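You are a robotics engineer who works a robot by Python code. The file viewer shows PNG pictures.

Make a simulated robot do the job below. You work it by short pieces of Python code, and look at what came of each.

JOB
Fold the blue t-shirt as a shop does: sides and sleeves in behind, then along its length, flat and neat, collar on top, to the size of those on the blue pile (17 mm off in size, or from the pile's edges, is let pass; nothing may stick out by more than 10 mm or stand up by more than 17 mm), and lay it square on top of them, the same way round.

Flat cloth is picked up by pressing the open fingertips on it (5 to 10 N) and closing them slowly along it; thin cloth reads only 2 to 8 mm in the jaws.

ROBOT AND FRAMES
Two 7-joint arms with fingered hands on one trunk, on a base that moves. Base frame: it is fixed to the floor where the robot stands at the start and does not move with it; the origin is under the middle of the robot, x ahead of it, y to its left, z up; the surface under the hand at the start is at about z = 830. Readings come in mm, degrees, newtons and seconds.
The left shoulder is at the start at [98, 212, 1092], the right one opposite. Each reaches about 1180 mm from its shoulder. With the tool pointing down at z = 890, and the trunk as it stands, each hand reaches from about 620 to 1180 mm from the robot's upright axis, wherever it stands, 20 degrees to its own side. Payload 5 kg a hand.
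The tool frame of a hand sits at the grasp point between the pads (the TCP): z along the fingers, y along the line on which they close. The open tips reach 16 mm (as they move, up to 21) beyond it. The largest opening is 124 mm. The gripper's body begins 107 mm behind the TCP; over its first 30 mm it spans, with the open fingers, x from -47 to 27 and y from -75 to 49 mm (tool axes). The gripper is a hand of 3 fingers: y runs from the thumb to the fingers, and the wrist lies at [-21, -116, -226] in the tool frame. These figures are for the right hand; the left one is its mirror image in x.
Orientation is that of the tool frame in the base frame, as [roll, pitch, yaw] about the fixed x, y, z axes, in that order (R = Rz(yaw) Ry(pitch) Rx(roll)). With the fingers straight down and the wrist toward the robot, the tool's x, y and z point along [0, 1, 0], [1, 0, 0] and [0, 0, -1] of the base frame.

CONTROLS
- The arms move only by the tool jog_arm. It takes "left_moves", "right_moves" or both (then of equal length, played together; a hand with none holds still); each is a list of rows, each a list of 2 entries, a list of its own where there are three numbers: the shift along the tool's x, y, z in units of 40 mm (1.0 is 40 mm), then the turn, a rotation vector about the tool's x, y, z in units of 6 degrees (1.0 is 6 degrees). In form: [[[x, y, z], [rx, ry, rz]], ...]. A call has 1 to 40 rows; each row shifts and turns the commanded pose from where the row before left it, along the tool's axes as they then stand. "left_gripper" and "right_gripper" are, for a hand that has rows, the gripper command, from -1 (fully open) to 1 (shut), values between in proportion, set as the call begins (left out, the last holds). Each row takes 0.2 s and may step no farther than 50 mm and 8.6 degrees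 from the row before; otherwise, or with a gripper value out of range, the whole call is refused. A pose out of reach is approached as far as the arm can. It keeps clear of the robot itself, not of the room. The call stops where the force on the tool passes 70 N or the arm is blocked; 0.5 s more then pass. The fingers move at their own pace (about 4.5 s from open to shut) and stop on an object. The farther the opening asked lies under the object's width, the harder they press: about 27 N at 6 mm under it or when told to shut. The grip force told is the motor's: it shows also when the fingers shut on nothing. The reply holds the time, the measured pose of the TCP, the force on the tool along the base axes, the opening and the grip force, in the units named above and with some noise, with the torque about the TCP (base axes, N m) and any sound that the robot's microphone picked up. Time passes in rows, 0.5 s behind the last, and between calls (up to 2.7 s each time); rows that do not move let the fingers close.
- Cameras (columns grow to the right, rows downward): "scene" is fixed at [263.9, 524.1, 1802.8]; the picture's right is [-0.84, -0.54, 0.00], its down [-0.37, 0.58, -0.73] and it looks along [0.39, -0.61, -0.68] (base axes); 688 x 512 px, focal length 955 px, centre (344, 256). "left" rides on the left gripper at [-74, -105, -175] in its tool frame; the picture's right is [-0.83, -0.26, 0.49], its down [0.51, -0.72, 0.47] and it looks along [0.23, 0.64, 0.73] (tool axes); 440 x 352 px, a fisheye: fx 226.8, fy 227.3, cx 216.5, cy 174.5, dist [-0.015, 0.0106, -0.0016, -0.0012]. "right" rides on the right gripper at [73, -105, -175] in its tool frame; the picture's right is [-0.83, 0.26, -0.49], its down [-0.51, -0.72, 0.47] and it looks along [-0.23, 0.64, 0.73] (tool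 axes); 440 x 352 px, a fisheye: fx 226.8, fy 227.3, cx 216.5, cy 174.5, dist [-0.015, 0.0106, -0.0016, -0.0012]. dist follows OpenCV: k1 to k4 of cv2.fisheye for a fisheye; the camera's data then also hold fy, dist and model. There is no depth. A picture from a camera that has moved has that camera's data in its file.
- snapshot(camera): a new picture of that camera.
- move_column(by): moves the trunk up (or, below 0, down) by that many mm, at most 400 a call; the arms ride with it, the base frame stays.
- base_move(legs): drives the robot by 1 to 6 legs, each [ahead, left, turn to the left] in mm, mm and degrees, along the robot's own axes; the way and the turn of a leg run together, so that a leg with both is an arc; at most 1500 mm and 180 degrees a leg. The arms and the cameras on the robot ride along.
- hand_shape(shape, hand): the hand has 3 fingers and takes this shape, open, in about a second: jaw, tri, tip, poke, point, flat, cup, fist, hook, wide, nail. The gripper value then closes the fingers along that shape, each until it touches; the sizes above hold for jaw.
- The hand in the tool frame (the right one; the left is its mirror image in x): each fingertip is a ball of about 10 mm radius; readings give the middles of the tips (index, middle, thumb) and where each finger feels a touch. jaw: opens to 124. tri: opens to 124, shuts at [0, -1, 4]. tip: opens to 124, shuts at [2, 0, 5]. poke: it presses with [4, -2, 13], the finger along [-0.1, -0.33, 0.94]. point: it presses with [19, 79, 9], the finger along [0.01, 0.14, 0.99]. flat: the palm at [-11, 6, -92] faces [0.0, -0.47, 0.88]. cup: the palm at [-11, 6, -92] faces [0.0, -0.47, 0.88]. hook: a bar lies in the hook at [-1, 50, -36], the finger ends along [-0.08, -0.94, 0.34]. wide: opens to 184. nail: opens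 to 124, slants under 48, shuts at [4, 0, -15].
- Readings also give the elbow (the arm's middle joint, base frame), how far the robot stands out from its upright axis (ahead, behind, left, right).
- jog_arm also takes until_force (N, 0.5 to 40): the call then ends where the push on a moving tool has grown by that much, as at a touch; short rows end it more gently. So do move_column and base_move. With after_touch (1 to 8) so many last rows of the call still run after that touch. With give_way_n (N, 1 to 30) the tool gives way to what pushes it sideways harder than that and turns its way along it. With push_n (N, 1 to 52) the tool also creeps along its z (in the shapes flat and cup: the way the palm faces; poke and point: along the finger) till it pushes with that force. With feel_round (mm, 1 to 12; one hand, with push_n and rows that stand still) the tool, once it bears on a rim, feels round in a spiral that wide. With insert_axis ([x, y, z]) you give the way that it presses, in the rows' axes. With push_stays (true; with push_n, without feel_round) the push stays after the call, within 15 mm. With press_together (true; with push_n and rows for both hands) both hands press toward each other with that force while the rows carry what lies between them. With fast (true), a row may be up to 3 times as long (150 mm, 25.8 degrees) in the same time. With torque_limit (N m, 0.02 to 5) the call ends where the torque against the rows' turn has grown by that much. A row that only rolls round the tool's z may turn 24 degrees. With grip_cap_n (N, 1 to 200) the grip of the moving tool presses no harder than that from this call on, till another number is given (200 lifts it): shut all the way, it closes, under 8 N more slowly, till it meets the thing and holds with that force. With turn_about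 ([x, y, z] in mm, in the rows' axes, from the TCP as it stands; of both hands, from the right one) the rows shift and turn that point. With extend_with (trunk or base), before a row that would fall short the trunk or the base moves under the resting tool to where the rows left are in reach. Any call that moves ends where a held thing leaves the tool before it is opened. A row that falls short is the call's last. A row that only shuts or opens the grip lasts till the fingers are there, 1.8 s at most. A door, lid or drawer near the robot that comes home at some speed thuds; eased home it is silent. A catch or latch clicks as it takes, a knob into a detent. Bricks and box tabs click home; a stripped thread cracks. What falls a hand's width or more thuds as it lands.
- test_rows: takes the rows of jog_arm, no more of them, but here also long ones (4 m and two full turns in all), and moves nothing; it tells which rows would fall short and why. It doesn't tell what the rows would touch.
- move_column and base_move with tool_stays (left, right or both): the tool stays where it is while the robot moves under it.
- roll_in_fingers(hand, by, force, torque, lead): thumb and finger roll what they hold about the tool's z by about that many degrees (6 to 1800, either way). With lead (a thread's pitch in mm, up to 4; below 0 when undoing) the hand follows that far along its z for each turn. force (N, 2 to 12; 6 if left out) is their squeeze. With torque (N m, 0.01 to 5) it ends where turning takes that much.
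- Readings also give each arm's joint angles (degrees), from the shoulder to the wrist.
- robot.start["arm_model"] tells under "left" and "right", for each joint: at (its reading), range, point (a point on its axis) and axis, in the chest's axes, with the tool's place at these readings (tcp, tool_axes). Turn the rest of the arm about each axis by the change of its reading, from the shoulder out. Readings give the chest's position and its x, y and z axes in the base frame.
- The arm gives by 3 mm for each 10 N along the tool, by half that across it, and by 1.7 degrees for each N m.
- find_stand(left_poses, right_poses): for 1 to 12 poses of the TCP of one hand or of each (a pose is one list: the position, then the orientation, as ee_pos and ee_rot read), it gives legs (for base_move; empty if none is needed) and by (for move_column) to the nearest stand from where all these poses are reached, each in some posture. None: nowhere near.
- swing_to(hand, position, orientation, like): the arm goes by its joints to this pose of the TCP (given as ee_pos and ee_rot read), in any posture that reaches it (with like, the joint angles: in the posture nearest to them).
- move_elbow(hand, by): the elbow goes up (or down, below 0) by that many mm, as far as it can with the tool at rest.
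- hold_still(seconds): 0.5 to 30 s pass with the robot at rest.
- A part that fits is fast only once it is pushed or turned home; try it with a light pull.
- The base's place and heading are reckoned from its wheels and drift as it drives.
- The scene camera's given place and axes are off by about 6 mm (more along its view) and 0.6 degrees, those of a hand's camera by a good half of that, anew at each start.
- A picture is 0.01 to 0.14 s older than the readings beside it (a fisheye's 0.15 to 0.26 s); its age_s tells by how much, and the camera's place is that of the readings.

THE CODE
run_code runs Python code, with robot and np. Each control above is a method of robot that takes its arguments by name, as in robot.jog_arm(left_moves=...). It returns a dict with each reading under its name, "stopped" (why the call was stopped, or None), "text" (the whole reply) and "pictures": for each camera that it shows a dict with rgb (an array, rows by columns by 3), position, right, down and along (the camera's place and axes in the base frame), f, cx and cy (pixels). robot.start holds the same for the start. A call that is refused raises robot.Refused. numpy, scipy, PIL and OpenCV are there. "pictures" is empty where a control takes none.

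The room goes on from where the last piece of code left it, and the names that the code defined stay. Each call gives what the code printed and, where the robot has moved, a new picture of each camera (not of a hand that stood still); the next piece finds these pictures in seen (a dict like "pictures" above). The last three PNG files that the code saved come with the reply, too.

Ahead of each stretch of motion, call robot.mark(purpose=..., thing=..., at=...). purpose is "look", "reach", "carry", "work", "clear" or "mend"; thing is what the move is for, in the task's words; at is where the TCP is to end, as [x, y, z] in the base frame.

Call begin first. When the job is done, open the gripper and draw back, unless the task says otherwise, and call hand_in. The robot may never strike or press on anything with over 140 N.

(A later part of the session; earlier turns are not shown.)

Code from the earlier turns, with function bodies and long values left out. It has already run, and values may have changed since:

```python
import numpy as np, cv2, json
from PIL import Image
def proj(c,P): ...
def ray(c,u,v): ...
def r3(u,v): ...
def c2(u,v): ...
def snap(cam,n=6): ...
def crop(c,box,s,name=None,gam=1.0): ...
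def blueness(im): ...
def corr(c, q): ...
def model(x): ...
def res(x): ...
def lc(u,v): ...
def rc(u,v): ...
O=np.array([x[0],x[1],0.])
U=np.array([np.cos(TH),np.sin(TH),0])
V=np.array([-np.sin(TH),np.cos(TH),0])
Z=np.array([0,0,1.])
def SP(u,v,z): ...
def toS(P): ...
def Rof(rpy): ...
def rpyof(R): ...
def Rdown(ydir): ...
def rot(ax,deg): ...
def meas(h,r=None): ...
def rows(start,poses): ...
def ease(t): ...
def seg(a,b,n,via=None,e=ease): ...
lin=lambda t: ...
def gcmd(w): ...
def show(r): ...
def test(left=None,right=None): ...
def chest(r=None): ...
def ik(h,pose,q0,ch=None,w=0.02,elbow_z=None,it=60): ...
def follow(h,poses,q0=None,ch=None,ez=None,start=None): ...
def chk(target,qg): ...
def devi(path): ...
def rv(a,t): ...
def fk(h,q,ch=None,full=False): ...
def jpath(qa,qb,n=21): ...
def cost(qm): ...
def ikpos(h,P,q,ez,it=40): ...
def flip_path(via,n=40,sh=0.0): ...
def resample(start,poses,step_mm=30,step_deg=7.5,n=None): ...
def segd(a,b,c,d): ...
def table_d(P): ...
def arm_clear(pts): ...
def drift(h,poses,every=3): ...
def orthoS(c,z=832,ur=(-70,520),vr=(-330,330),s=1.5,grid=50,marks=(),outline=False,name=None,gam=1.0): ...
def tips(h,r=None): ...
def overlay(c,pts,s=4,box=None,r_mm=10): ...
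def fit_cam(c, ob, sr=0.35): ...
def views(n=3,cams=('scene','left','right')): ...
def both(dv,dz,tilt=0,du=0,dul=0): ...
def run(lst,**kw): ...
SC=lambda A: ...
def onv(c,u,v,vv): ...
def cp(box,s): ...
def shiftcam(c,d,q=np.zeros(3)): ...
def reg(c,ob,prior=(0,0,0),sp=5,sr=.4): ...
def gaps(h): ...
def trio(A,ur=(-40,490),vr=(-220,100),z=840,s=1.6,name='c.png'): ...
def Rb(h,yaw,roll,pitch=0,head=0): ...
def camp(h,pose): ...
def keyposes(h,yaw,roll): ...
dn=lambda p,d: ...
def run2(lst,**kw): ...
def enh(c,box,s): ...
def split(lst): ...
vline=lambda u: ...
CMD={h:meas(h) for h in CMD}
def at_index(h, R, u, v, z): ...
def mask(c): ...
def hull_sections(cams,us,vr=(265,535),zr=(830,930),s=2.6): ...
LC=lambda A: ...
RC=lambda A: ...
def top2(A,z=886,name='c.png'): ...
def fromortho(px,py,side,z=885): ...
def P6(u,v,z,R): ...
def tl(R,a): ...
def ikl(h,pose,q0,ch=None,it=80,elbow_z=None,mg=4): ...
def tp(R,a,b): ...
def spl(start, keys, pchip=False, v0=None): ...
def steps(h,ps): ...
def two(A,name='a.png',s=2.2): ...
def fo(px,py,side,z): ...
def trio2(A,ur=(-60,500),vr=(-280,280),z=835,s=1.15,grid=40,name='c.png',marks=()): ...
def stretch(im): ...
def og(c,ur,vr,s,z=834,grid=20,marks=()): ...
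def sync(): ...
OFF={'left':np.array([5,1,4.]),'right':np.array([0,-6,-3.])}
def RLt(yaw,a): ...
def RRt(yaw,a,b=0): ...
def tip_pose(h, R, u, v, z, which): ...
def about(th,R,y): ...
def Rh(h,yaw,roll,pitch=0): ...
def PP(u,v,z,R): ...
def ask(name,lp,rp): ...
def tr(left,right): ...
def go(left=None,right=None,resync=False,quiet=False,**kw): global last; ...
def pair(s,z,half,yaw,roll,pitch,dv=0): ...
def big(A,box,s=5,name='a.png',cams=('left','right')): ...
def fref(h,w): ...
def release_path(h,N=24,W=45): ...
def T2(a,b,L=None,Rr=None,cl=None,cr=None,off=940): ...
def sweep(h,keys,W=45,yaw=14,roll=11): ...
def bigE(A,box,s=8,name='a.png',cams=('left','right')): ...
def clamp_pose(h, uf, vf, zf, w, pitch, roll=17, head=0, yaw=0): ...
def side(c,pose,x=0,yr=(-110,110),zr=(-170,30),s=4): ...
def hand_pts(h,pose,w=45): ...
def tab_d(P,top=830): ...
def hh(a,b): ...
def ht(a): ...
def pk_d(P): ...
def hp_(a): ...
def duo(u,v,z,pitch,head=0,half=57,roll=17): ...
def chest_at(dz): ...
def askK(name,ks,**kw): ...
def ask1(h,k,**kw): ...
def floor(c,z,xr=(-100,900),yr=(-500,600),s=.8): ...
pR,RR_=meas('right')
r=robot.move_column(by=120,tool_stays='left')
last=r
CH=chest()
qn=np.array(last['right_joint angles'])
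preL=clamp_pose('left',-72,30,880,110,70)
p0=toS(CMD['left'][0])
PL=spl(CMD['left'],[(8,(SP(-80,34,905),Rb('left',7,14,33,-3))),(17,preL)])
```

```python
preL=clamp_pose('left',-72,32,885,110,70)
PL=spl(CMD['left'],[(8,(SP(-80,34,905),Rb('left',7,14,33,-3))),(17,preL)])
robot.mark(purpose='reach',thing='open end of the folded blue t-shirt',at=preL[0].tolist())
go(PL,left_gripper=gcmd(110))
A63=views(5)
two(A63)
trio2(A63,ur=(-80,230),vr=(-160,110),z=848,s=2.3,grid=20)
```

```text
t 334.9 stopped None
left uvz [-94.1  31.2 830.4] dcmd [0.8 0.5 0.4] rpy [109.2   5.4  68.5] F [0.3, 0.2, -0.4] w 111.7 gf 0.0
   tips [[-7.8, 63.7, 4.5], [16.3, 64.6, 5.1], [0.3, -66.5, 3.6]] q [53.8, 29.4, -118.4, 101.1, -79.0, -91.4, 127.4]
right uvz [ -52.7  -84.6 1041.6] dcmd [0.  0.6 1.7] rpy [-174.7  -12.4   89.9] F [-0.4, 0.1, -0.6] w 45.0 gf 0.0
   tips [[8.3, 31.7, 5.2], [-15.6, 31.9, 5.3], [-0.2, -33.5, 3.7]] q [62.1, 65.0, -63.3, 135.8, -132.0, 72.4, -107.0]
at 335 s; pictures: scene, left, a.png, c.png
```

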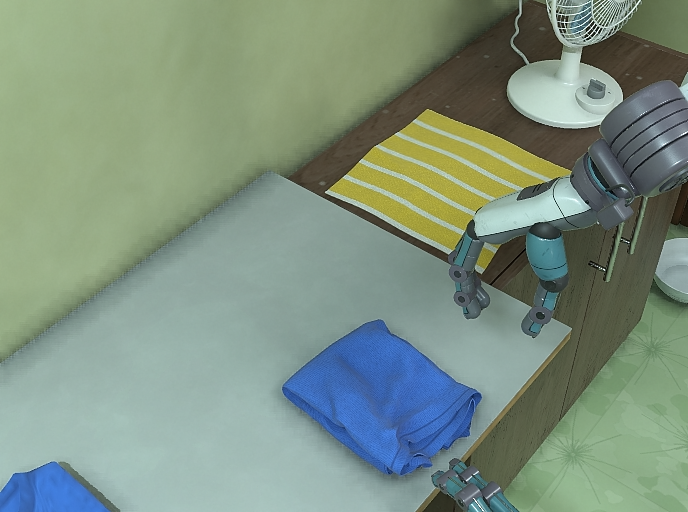

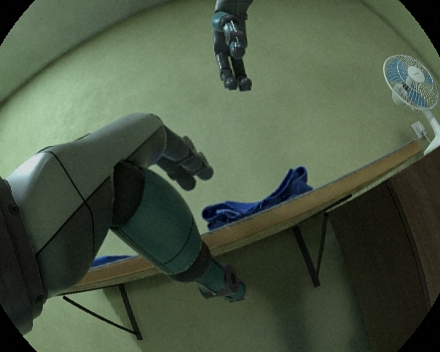

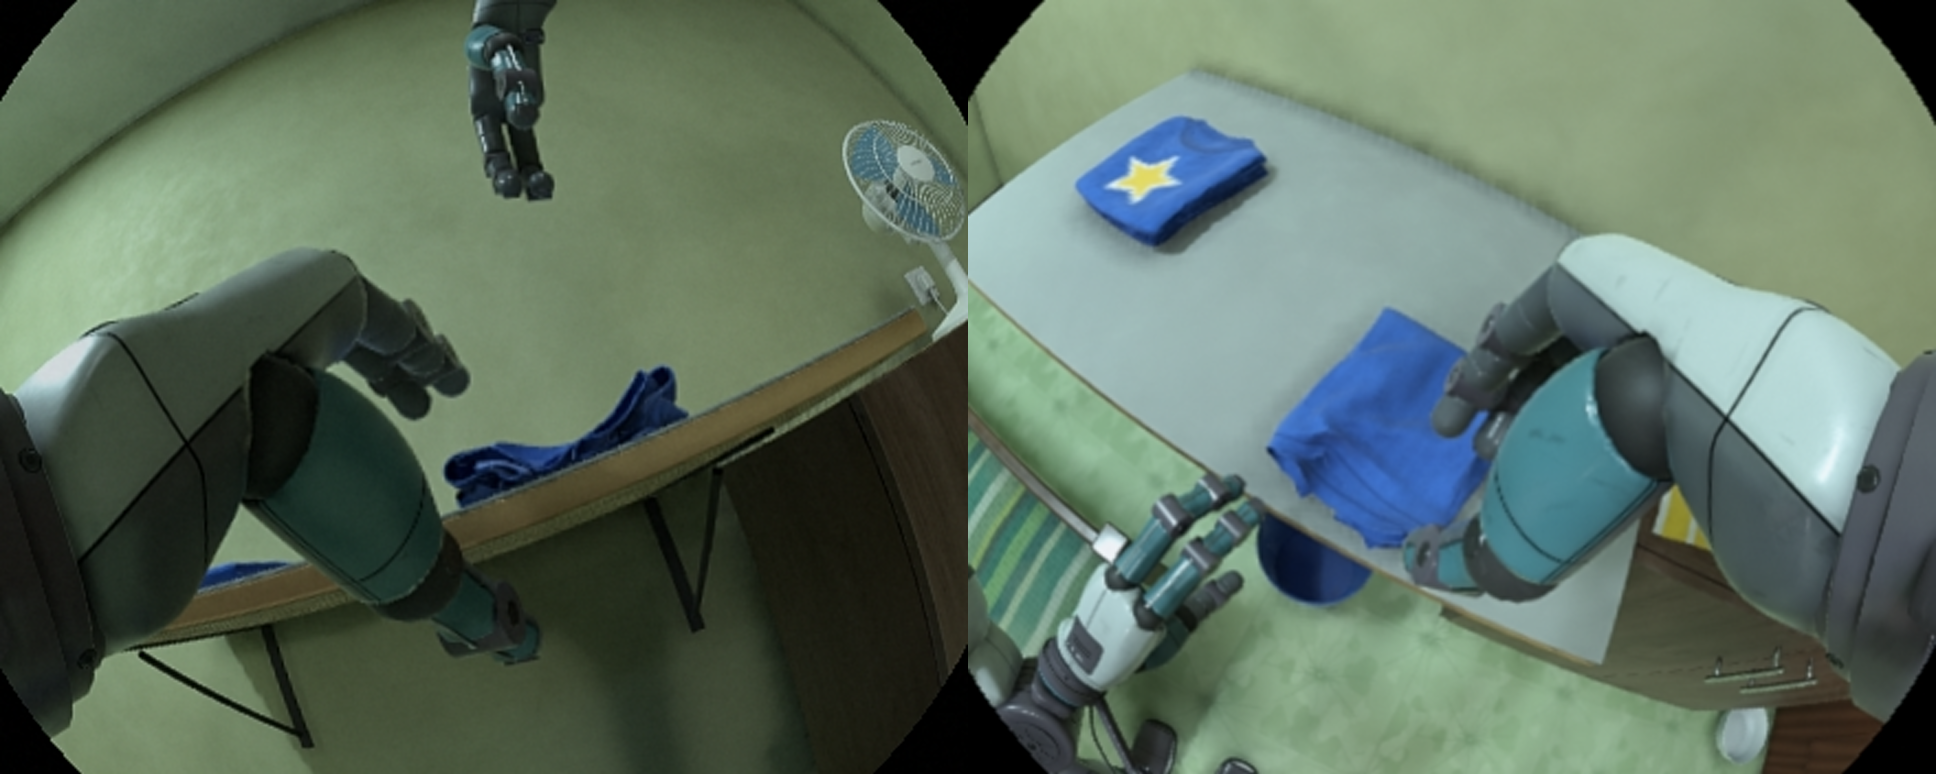

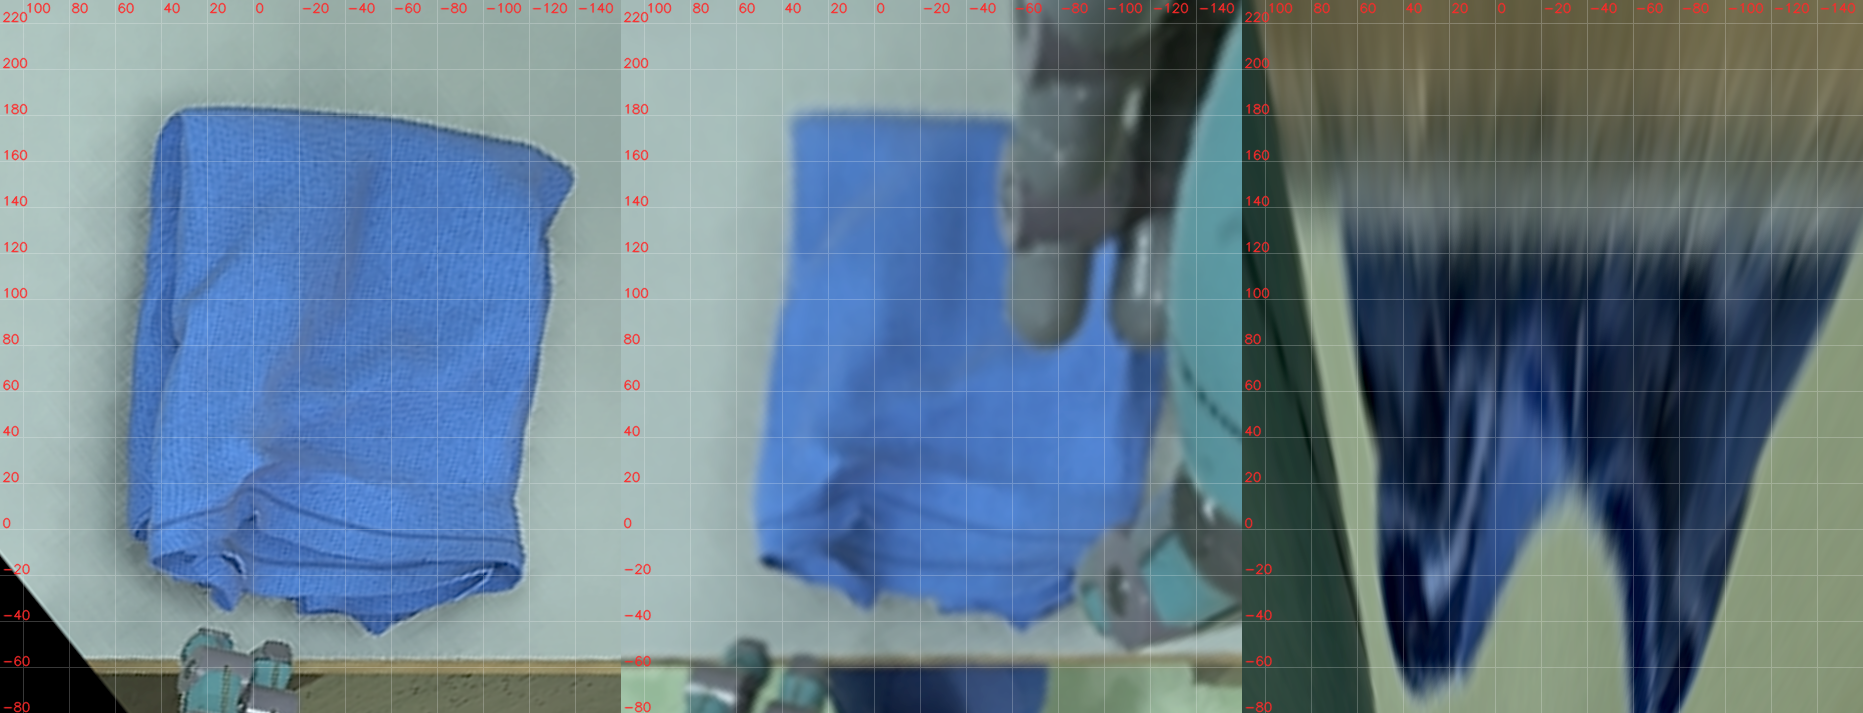

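```python
c=shiftcam(snap('left',12),(-5,-1,-4)); S63=c
print(toS(c['position']))
def front(c,u0,vr=(-140,80),zr=(800,890),s=8,gam=.55):
    H=int((zr[1]-zr[0])*s);W=int((vr[1]-vr[0])*s)
    zz=zr[1]-(np.arange(H)+.5)/s; vv=vr[1]-(np.arange(W)+.5)/s
    P=O+u0*U+vv[None,:,None]*V+zz[:,None,None]*Z
    uv=proj(c,P).astype(np.float32); im=cv2.remap(np.ascontiguousarray(c['rgb'].astype(np.uint8)),uv[...,0],uv[...,1],cv2.INTER_CUBIC)
    im=(255*(im/255.)**gam).astype(np.uint8)
    for z in range(int(np.ceil(zr[0]/10)*10),zr[1],10):
        cv2.putText(im,str(z),(2,int((zr[1]-z)*s)+4),0,.45,(255,0,0),1,cv2.LINE_AA)
        for v in range(int(np.ceil(vr[0]/20)*20),vr[1],20): cv2.drawMarker(im,(int((vr[1]-v)*s),int((zr[1]-z)*s)),(255,255,0),cv2.MARKER_CROSS,6,1)
    for v in range(int(np.ceil(vr[0]/20)*20),vr[1],20): cv2.putText(im,str(v),(int((vr[1]-v)*s)-12,12),0,.45,(255,0,0),1,cv2.LINE_AA)
    return im
Image.fromarray(front(c,-15)).save('a.png')
sc=SC(A63); Image.fromarray(enh(sc,(270,305,495,490),6)).save('b.png')
for nm,px in [('bar tip',(773,430)),('strut top',(720,470)),('wall top',(650,500)),('wall foot',(697,630))]:
    D=ray(c,px[0]/2.2,px[1]/2.2); p=c['position']
    print(nm,[toS(p+D*((u-toS(p)[0])/(D@U))).round(0) for u in (0,100,200,500)])
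```

```text
[-311.4   10.2  791.5]
bar tip [array([  -0., -163.,  798.]), array([ 100., -219.,  800.]), array([ 200., -275.,  803.]), array([ 500., -442.,  809.])]
strut top [array([   0., -115.,  790.]), array([ 100., -155.,  790.]), array([ 200., -195.,  789.]), array([ 500., -315.,  788.])]
wall top [array([ -0., -63., 792.]), array([100., -86., 792.]), array([ 200., -110.,  792.]), array([ 500., -180.,  792.])]
wall foot [array([ -0., -62., 701.]), array([100., -85., 672.]), array([ 200., -108.,  643.]), array([ 500., -177.,  556.])]
at 335 s; pictures: a.png, b.png
```

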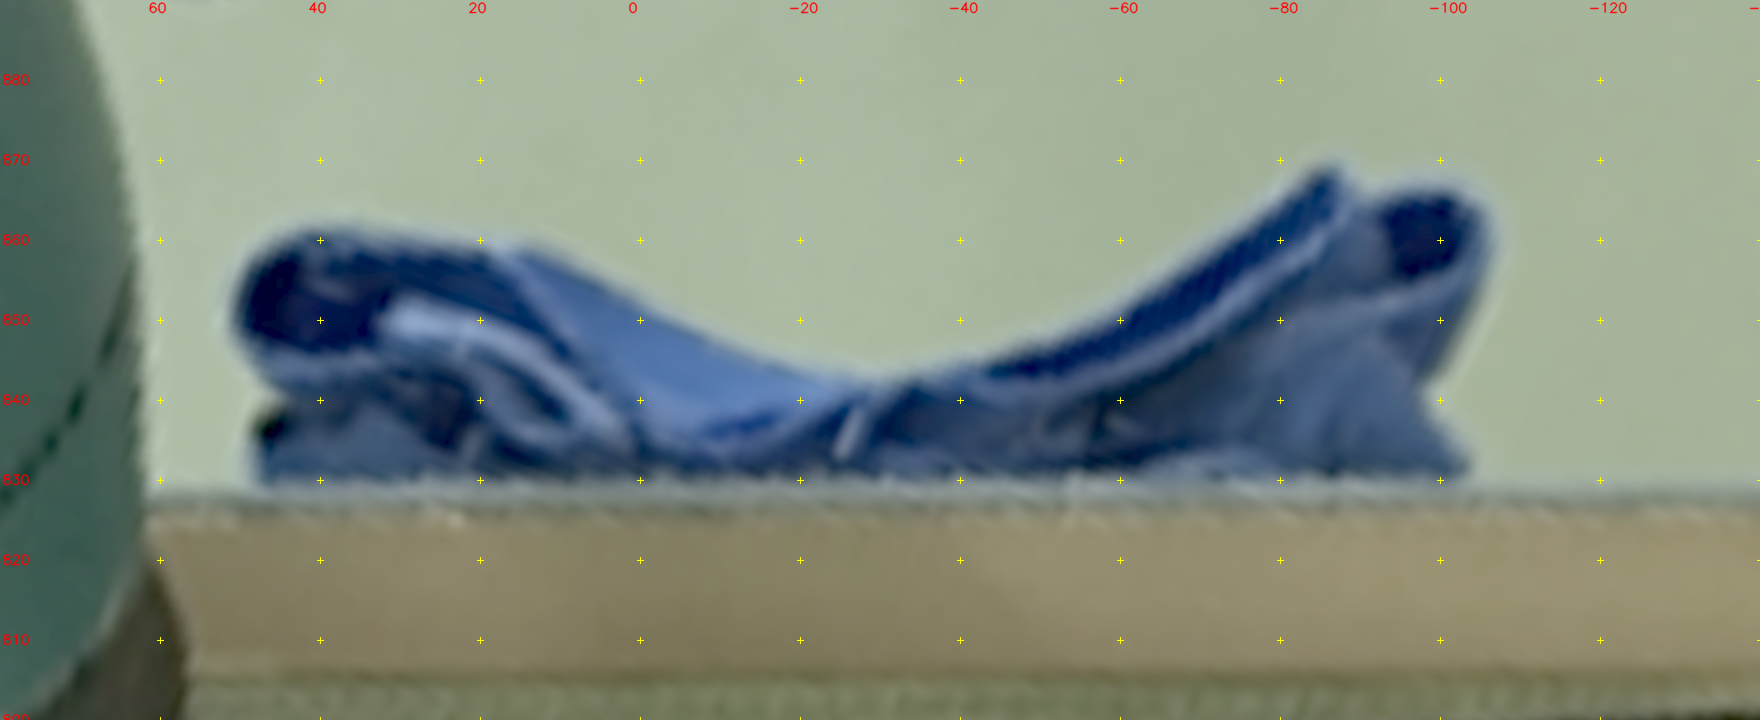

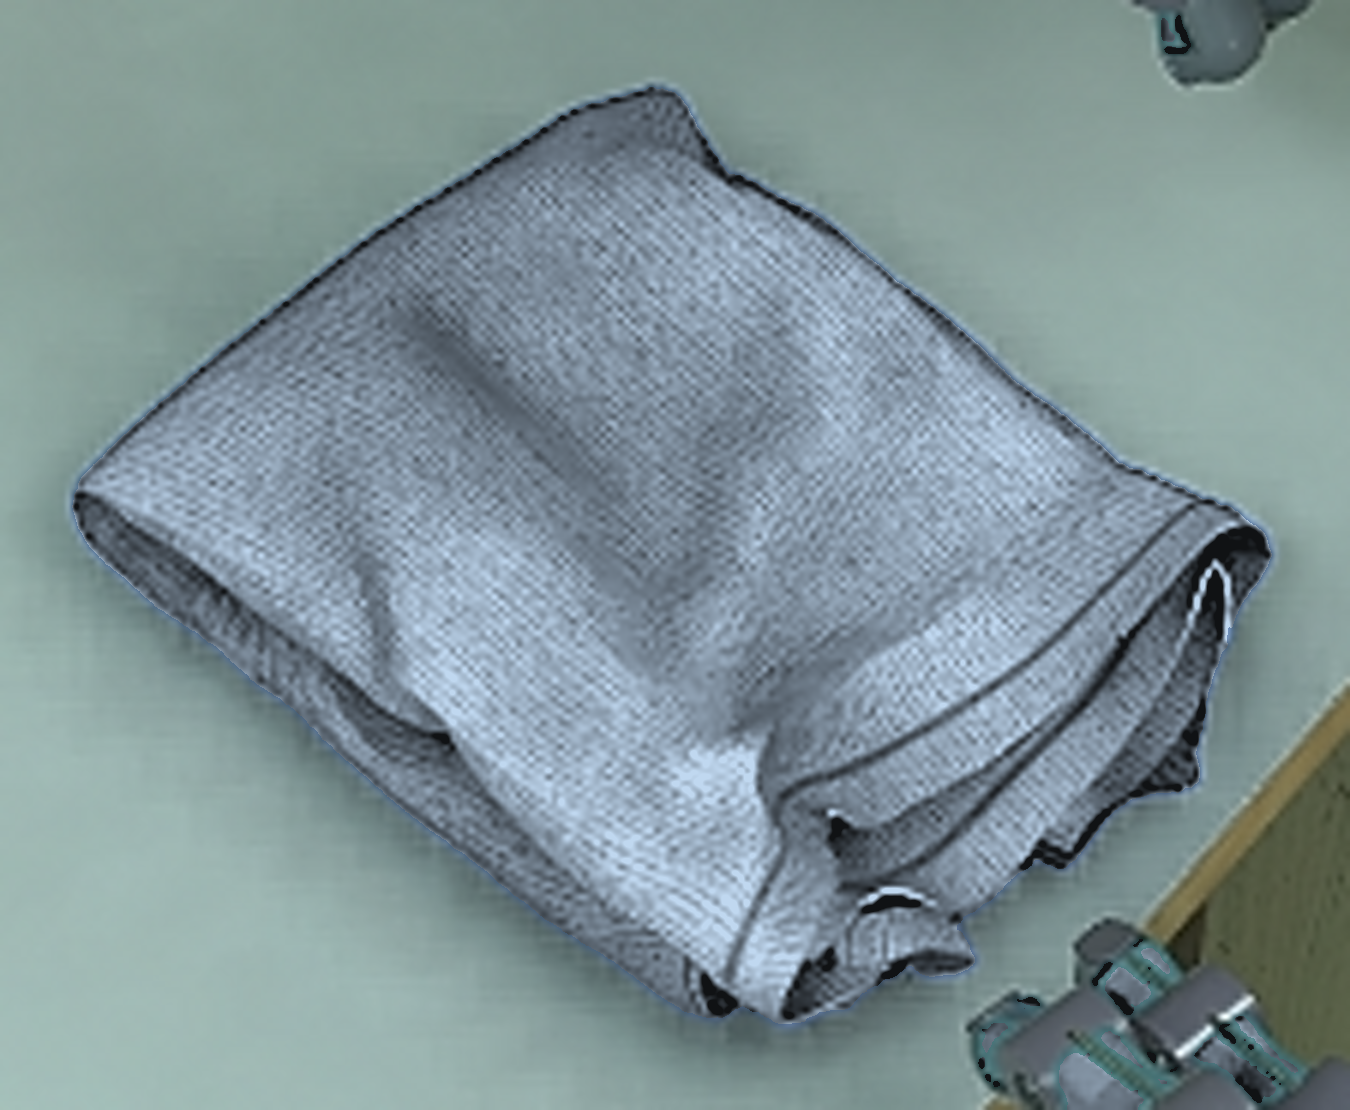

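```python
G=(SP(-105,-112,925),Rb('right',0,17,52,0))
qg,e,pts=ikl('right',G,[52,66,-108,132,-65,-77,127],CH,it=200); print(qg.round(0),e)
path=jpath(qn,qg,31); hs=[hand_pts('right',(P,R)) for P,R,*_ in path]
print(devi(path),min(ht(x) for x in hs),min(hh(x,hand_pts('left',meas('left'),110)) for x in hs))
robot.mark(purpose='reach',thing='open end of the folded blue t-shirt',at=G[0].tolist())
r=robot.swing_to(hand='right',position=G[0].tolist(),orientation=rpyof(G[1]).tolist(),like=qg.tolist()); last=r; CMD['right']=G; show(r); print(r['chest position'])
A64=views(5); two(A64)
```

```text
[  51.   65. -108.  130.  -68.  -78.  128.] 1.9165509500725632e-07
178.0510947436863 (86, 'thumb') (54, 'knuck', 'knuck')
t 341.1 stopped None
left uvz [-93.7  31.4 831.3] dcmd [1.2 0.6 1.3] rpy [109.2   5.4  68.5] F [0.0, 0.3, -0.3] w 111.7 gf 0.0
   tips [[-7.8, 63.7, 4.5], [16.3, 64.6, 5.1], [0.3, -66.5, 3.6]] q [53.9, 29.5, -118.3, 101.3, -79.0, -91.4, 127.3]
right uvz [-105.1 -112.3  925.4] dcmd [-0.1 -0.3  0.4] rpy [126.8 -10.5  98. ] F [-2.2, 1.0, -0.1] w 45.1 gf 0.1
   tips [[8.3, 31.7, 5.2], [-15.6, 31.9, 5.3], [-0.2, -33.5, 3.7]] q [47.2, 66.1, -102.9, 130.6, -68.6, -76.3, 126.9]
[-4.1, -0.0, 1370.9]
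at 341 s; pictures: scene, right, a.png
```

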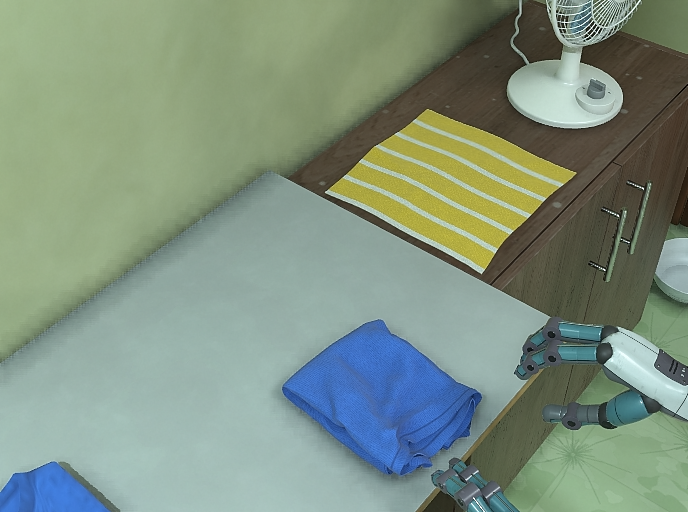

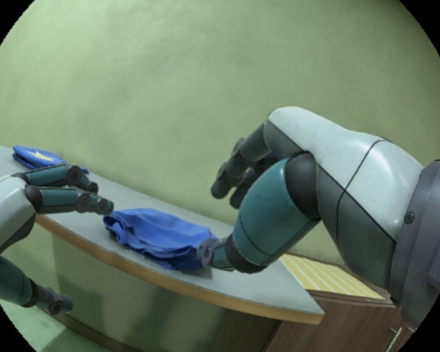

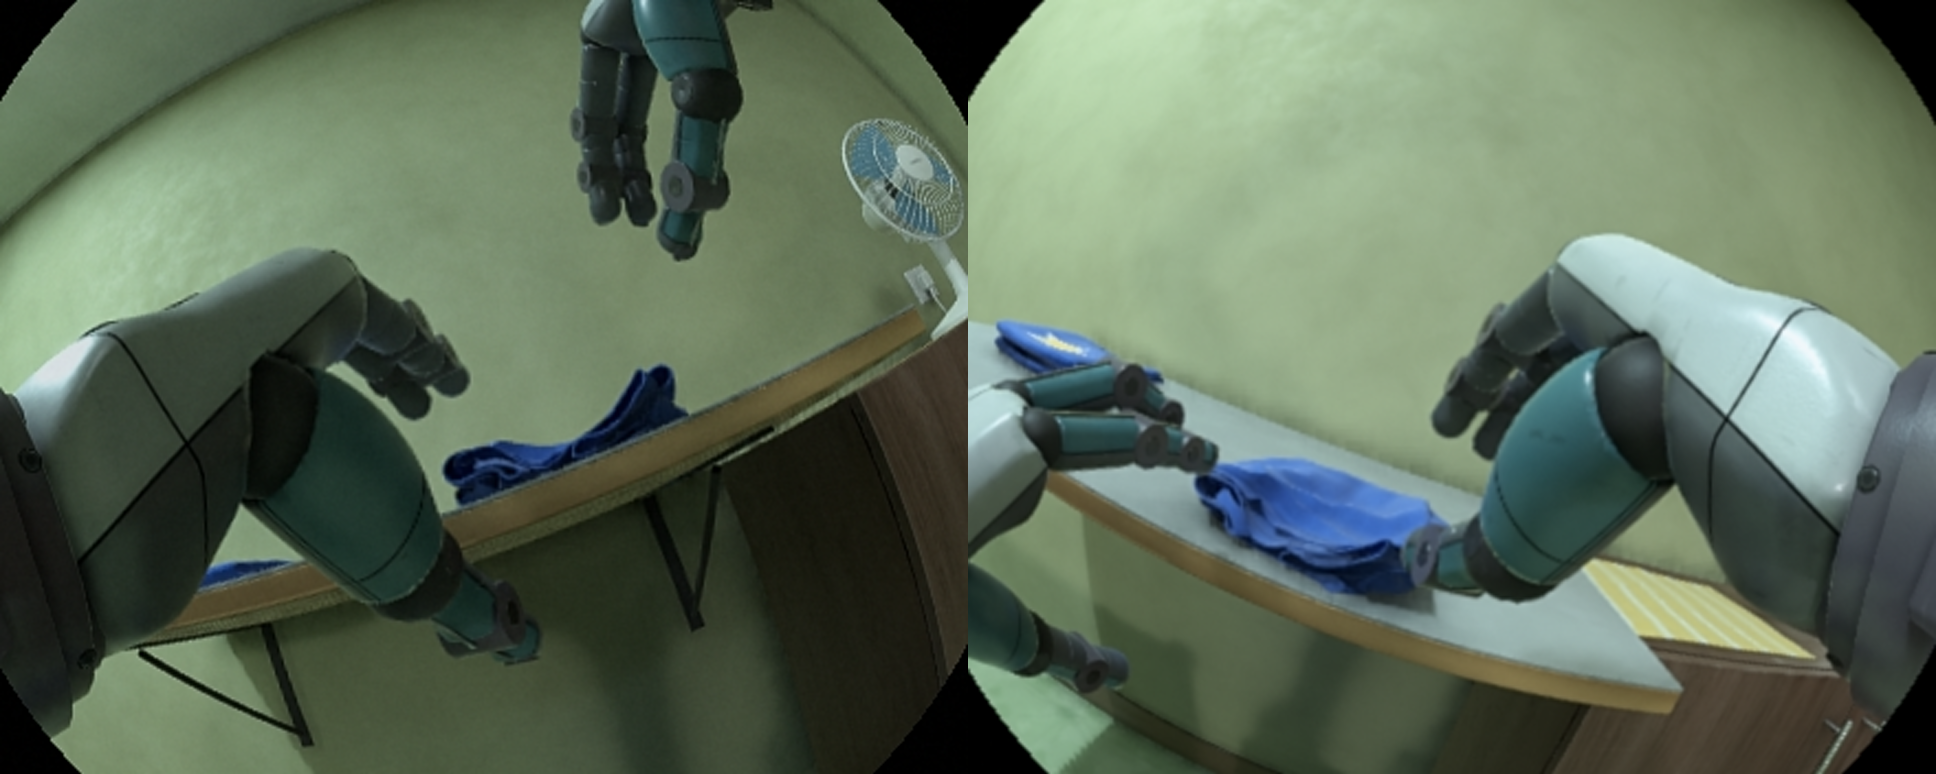

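```python
def mark_tips(c,box,s,offs,gam=.7,edge=True):
    im=crop(c,box,s,gam=gam).copy()
    f=lambda P:tuple(int(round(x)) for x in ((np.array(proj(c,P))-box[:2]+.5)*s-.5))
    for h in ('left','right'):
        for t in tips(h):
            P=t-(offs[h][0]*U+offs[h][1]*V+offs[h][2]*Z); r=c['f']*10/np.linalg.norm(P-c['position'])*s
            cv2.circle(im,f(P),int(r),(255,0,0),1,cv2.LINE_AA)
    if edge:
        for z in (830,811):
            for v in range(-300,300,20):
                cv2.drawMarker(im,f(SP(-55,v,z)),(255,255,0),cv2.MARKER_CROSS,6,1)
    return im
sc=SC(A64)
Image.fromarray(mark_tips(sc,(400,300,620,512),5,OFF)).save('a.png')
cl=shiftcam(A64['left'],-OFF['left']); cr=shiftcam(A64['right'],-OFF['right'])
Image.fromarray(np.hstack([mark_tips(cl,(170,60,370,320),4,OFF,.55),mark_tips(cr,(20,70,270,330),4,OFF)])).save('b.png')
```

```text
at 341 s; pictures: a.png, b.png
```

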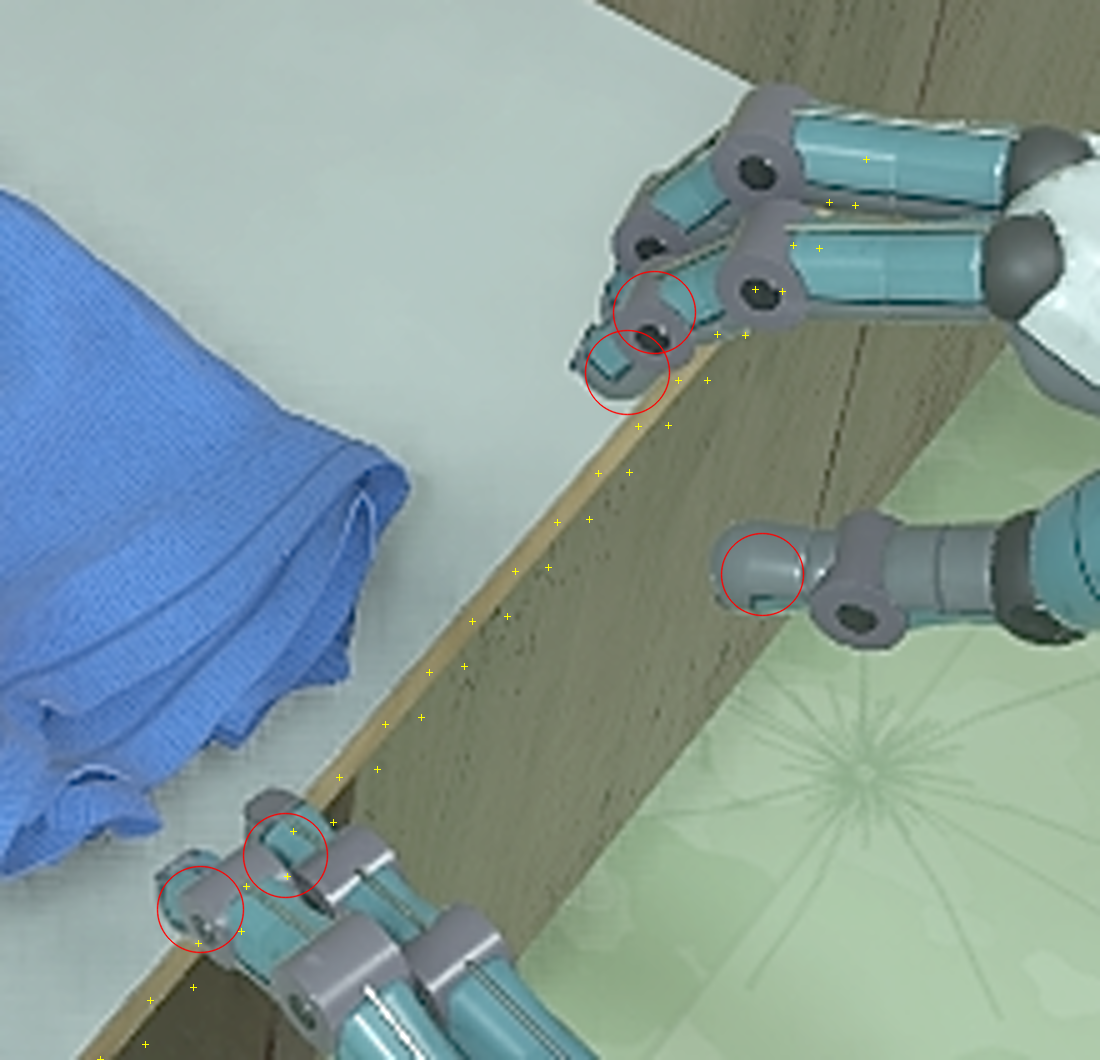

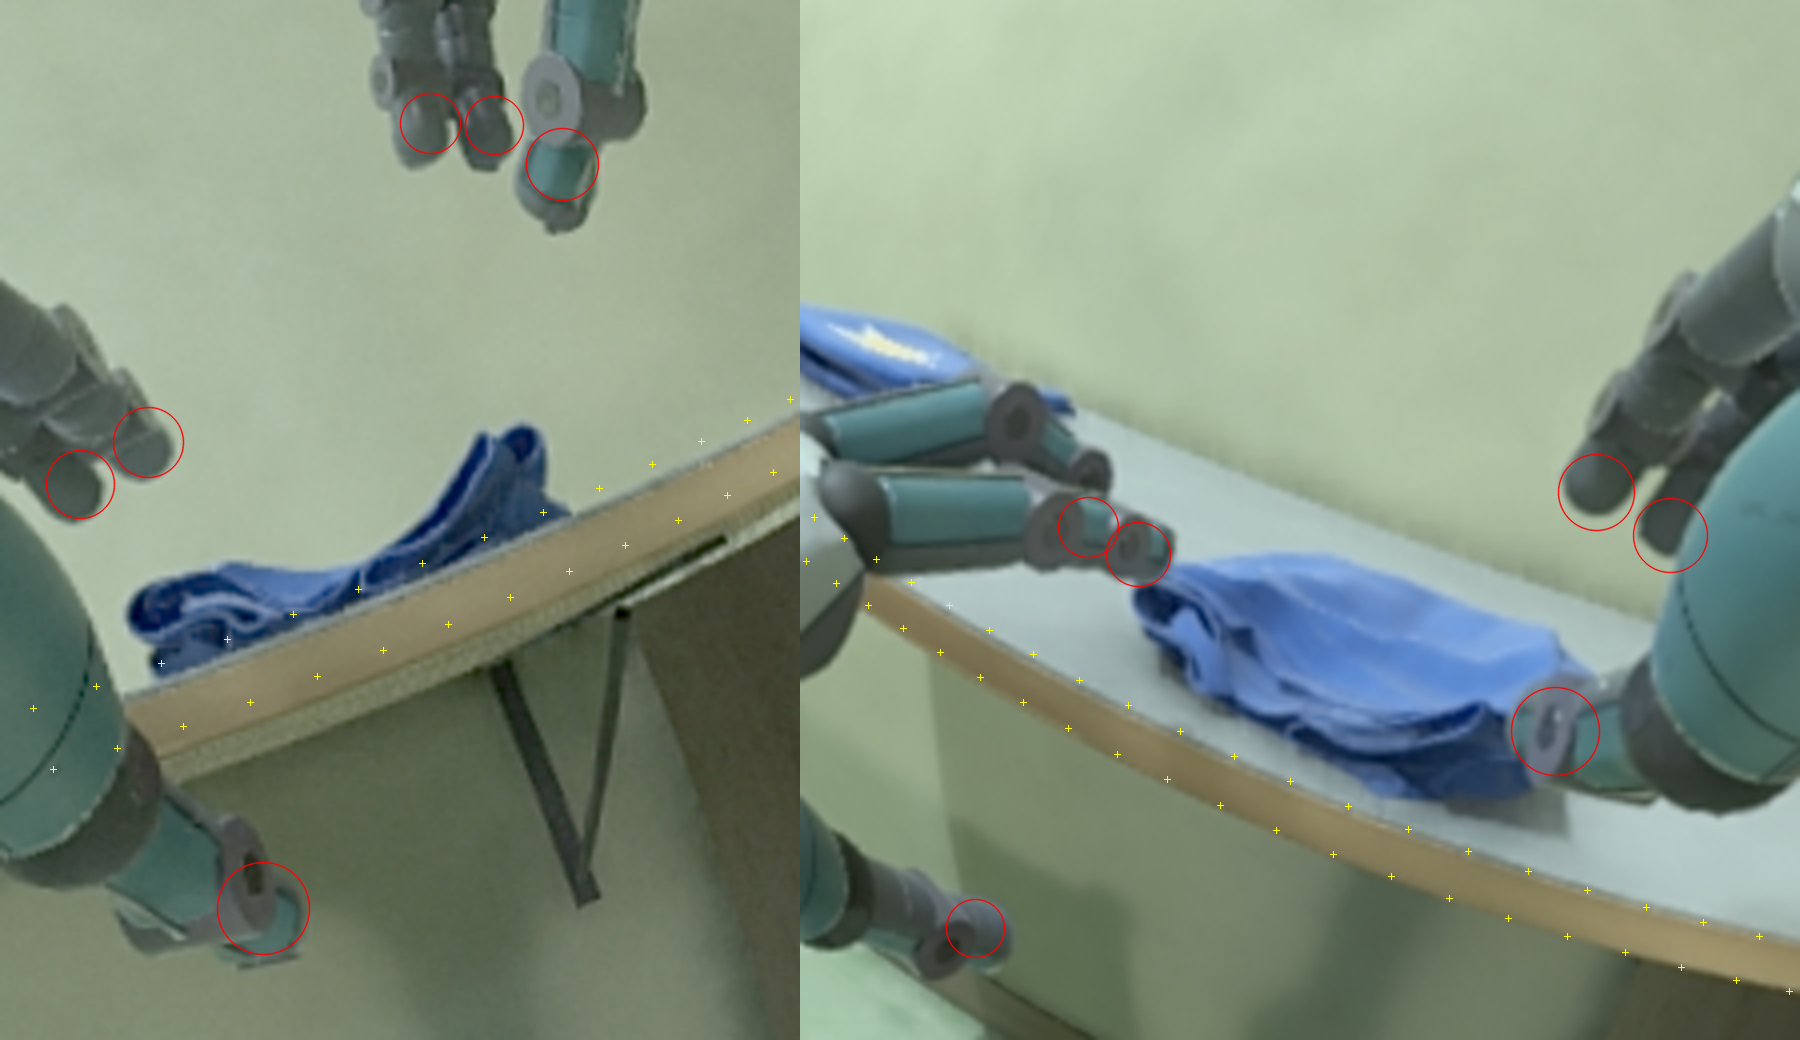

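```python
OFF0={k:v.copy() for k,v in OFF.items()}
OFF['left']=np.array([2.,3.,-1.]); OFF['right']=np.array([-2.,-5.,-3.])
def Rc(h,pitch,head=0,roll=19,tw=6):
    sg=1 if h=='right' else -1
    R=Rb(h,0,roll,pitch,head); return rot(R[:,2],sg*tw)@R
for tw in (-6,0,6):
    R=Rc('right',70,0,19,tw); print(tw,'x axis z',R[2,0].round(3),'cam v',((R@np.array([73,-105,-175]))@V).round(0))
def cpose(h,uf,vf,zf,w,pitch,head=0,tw=None,roll=19):
    R=Rc(h,pitch,head,roll,TW if tw is None else tw)
    return (SP(uf,vf,zf)+OFF[h][0]*U+OFF[h][1]*V+OFF[h][2]*Z-R@np.array([4 if h=='left' else -4,10+w/2,5.]),R)
def thumb_clear(h,pose,w):
    # thumb as a chain of balls against the table top
    a=np.radians((w-45)*0.245); b=np.array([-28.,-115]); Rm=np.array([[np.cos(a),-np.sin(a)],[np.sin(a),np.cos(a)]])
    out=[]
    for (y,z),r in [((-33.5,4),11),((-40,-12),12),((-42,-32),12),((-46,-55),15),((-38,-75),21),((-31,-98),21)]:
        y,z=b+Rm@(np.array([y,z])-b); P=pose[0]+pose[1]@np.array([0,y,z])-(OFF[h][0]*U+OFF[h][1]*V+OFF[h][2]*Z)
        u,v,zz=toS(P); out.append(np.hypot(max(-54-u,0),max(zz-830,811-zz,0))-r)
    return round(min(out))
```

```text
-6 x axis z 0.013 cam v 1.0
0 x axis z 0.111 cam v 12.0
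6 x axis z 0.209 cam v 22.0
at 341 s; pictures: none, as the robot has not moved
```

```python
TW=-5; ROLL=15
def cpose(h,uf,vf,zf,w,pitch,head=0):
    R=Rc(h,pitch,head,ROLL,TW)
    return (SP(uf,vf,zf)+OFF[h][0]*U+OFF[h][1]*V+OFF[h][2]*Z-R@np.array([4 if h=='left' else -4,10+w/2,5.]),R)
sync(); CH=chest()
eL=cpose('left',14,22,884,110,70,-6); eR=cpose('right',2,-78,889,110,70,-6)
PR=spl(CMD['right'],[(7,(SP(-108,-95,862),Rc('right',63,-1,16,-2))),(12,cpose('right',-70,-82,890,110,70,-3)),(20,eR)])
PL=[CMD['left']]*10+seg(CMD['left'],eL,10)
print(steps('left',PL),steps('right',PR))
for i in range(0,20):
    w=min(110,45+5.5*(i+1)); a=hand_pts('left',PL[i],110); b=hand_pts('right',PR[i],w)
    print(i,'thumb',thumb_clear('left',PL[i],110),thumb_clear('right',PR[i],w),thumb_clear('right',PR[i],max(45,w-12)),'tips',toS(b['mid'][0]).round(0),'hands',hh(a,b))
drift('right',PR,5); drift('left',PL,5); test(PL,PR)
```

```text
(10.4, 1.0) (12.6, 2.3)
0 thumb 66 84 84 tips [ -76. -126.  945.] hands (117, 'idx', 'idx')
1 thumb 66 79 79 tips [ -75. -124.  942.] hands (114, 'idx', 'idx')
2 thumb 66 73 73 tips [ -75. -121.  936.] hands (109, 'idx', 'idx')
3 thumb 66 68 66 tips [ -75. -118.  929.] hands (103, 'idx', 'idx')
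4 thumb 66 64 61 tips [ -75. -114.  921.] hands (94, 'cam', 'cam')
5 thumb 66 63 59 tips [ -76. -111.  912.] hands (77, 'cam', 'cam')
6 thumb 66 63 60 tips [ -77. -108.  905.] hands (63, 'cam', 'cam')
7 thumb 66 64 60 tips [ -78. -105.  898.] hands (52, 'cam', 'cam')
8 thumb 66 66 62 tips [ -78. -103.  894.] hands (44, 'cam', 'cam')
9 thumb 66 68 63 tips [ -78. -101.  890.] hands (39, 'cam', 'cam')
10 thumb 62 69 63 tips [ -75. -100.  888.] hands (39, 'cam', 'cam')
11 thumb 56 67 62 tips [-69. -99. 887.] hands (39, 'cam', 'cam')
12 thumb 50 61 55 tips [-61. -98. 885.] hands (40, 'cam', 'cam')
13 thumb 44 54 48 tips [-51. -97. 884.] hands (40, 'cam', 'cam')
14 thumb 39 47 40 tips [-39. -96. 883.] hands (40, 'cam', 'cam')
15 thumb 36 40 34 tips [-27. -96. 884.] hands (39, 'cam', 'cam')
16 thumb 34 36 30 tips [-16. -95. 884.] hands (40, 'cam', 'cam')
17 thumb 30 33 28 tips [ -7. -95. 885.] hands (40, 'cam', 'cam')
18 thumb 26 30 25 tips [ -0. -95. 886.] hands (41, 'cam', 'cam')
19 thumb 22 28 24 tips [  2. -95. 886.] hands (43, 'cam', 'cam')
right 0 [  47.   66. -103.  130.  -69.  -77.  127.] err 0 elbow [ 146. -634. 1180.] clear 316
right 5 [  43.   58. -104.  119.  -80.  -84.  129.] err 0 elbow [ 162. -600. 1126.] clear 298
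right 10 [  40.   51. -104.  108.  -87.  -91.  128.] err 0 elbow [ 172. -564. 1081.] clear 291
right 15 [  42.   48. -102.  103.  -85.  -90.  128.] err 0 elbow [ 191. -546. 1072.] clear 245
right 19 [  43.   48. -101.  102.  -82.  -88.  129.] err 0 elbow [ 201. -542. 1073.] clear 218
left 0 [  54.   30. -118.  101.  -79.  -91.  127.] err 0 elbow [ 303.  420. 1045.] clear 275
left 5 [  54.   30. -118.  101.  -79.  -91.  127.] err 0 elbow [ 303.  420. 1045.] clear 275
left 10 [  54.   29. -118.  101.  -79.  -91.  128.] err 0 elbow [ 305.  420. 1047.] clear 270
left 15 [  58.   29. -119.   97.  -78.  -85.  131.] err 0 elbow [ 326.  416. 1065.] clear 219
left 19 [  60.   28. -119.   94.  -78.  -82.  133.] err 0 elbow [ 340.  411. 1076.] clear 183
every row is in reach
left fingertips at the last pose, as now bent (base frame): [[583.0, -79.0, 882.0], [594.0, -58.0, 883.0], [548.0, -53.0, 760.0]]
right fingertips at the last pose, as now bent (base frame): [[551.0, -162.0, 855.0], [553.0, -187.0, 855.0], [530.0, -172.0, 794.0]]
at 341 s; pictures: scene
```

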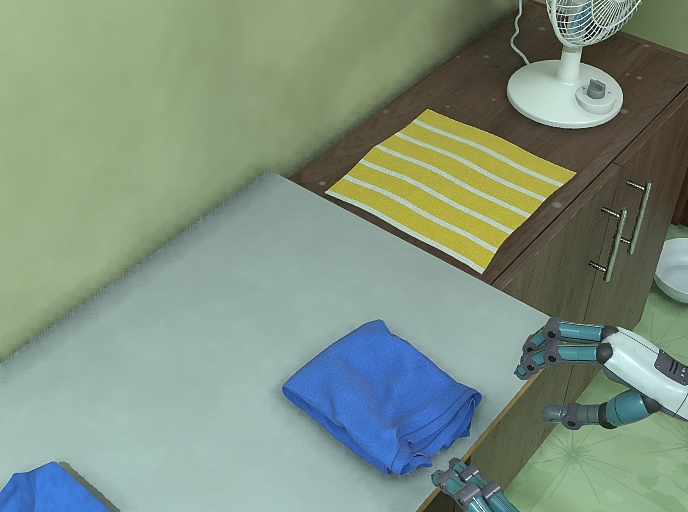

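```python
eR=cpose('right',2,-78,892,110,70,-6)
PR=spl(CMD['right'],[(7,(SP(-108,-95,866),Rc('right',63,-1,16,-2))),(12,cpose('right',-70,-82,897,110,70,-3)),(20,eR)])
print([thumb_clear('right',p,110) for p in PR[12:]],[toS(hand_pts('right',p,110)['mid'][0]).round(0)[2] for p in PR[12:]])
robot.mark(purpose='reach',thing='open end of the folded blue t-shirt',at=eR[0].tolist())
go(PL,PR,right_gripper=gcmd(110))
A65=views(5)
cl=shiftcam(A65['left'],-OFF['left']); cr=shiftcam(A65['right'],-OFF['right'])
Image.fromarray(np.hstack([mark_tips(cl,(140,110,370,320),4,OFF,.55),mark_tips(cr,(60,110,290,320),4,OFF)])).save('b.png')
Image.fromarray(mark_tips(SC(A65),(340,330,560,512),5,OFF)).save('a.png')
```

```text
[57, 50, 42, 36, 32, 29, 27, 26] [np.float64(892.0), np.float64(890.0), np.float64(889.0), np.float64(889.0), np.float64(889.0), np.float64(889.0), np.float64(889.0), np.float64(889.0)]
t 345.4 stopped None
left uvz [-10.2  30.  823.1] dcmd [-0.3 -0.6 -0.2] rpy [109.4   0.5  62.5] F [0.0, 0.3, 0.1] w 111.7 gf 0.1
   tips [[-7.8, 63.7, 4.5], [16.3, 64.6, 5.1], [0.3, -66.5, 3.6]] q [60.4, 28.3, -119.1, 93.5, -77.9, -82.0, 133.7]
right uvz [-25.8 -83.1 828.7] dcmd [ 0.8 -0.1 -0.6] rpy [109.1   0.   94.3] F [-2.6, 0.9, -0.3] w 111.0 gf 0.0
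   tips [[9.6, 63.7, 5.3], [-16.2, 64.5, 5.3], [0.8, -65.7, 4.0]] q [42.9, 47.9, -100.1, 101.9, -82.4, -87.7, 128.4]
at 345 s; pictures: scene, right, left, b.png, a.png
```

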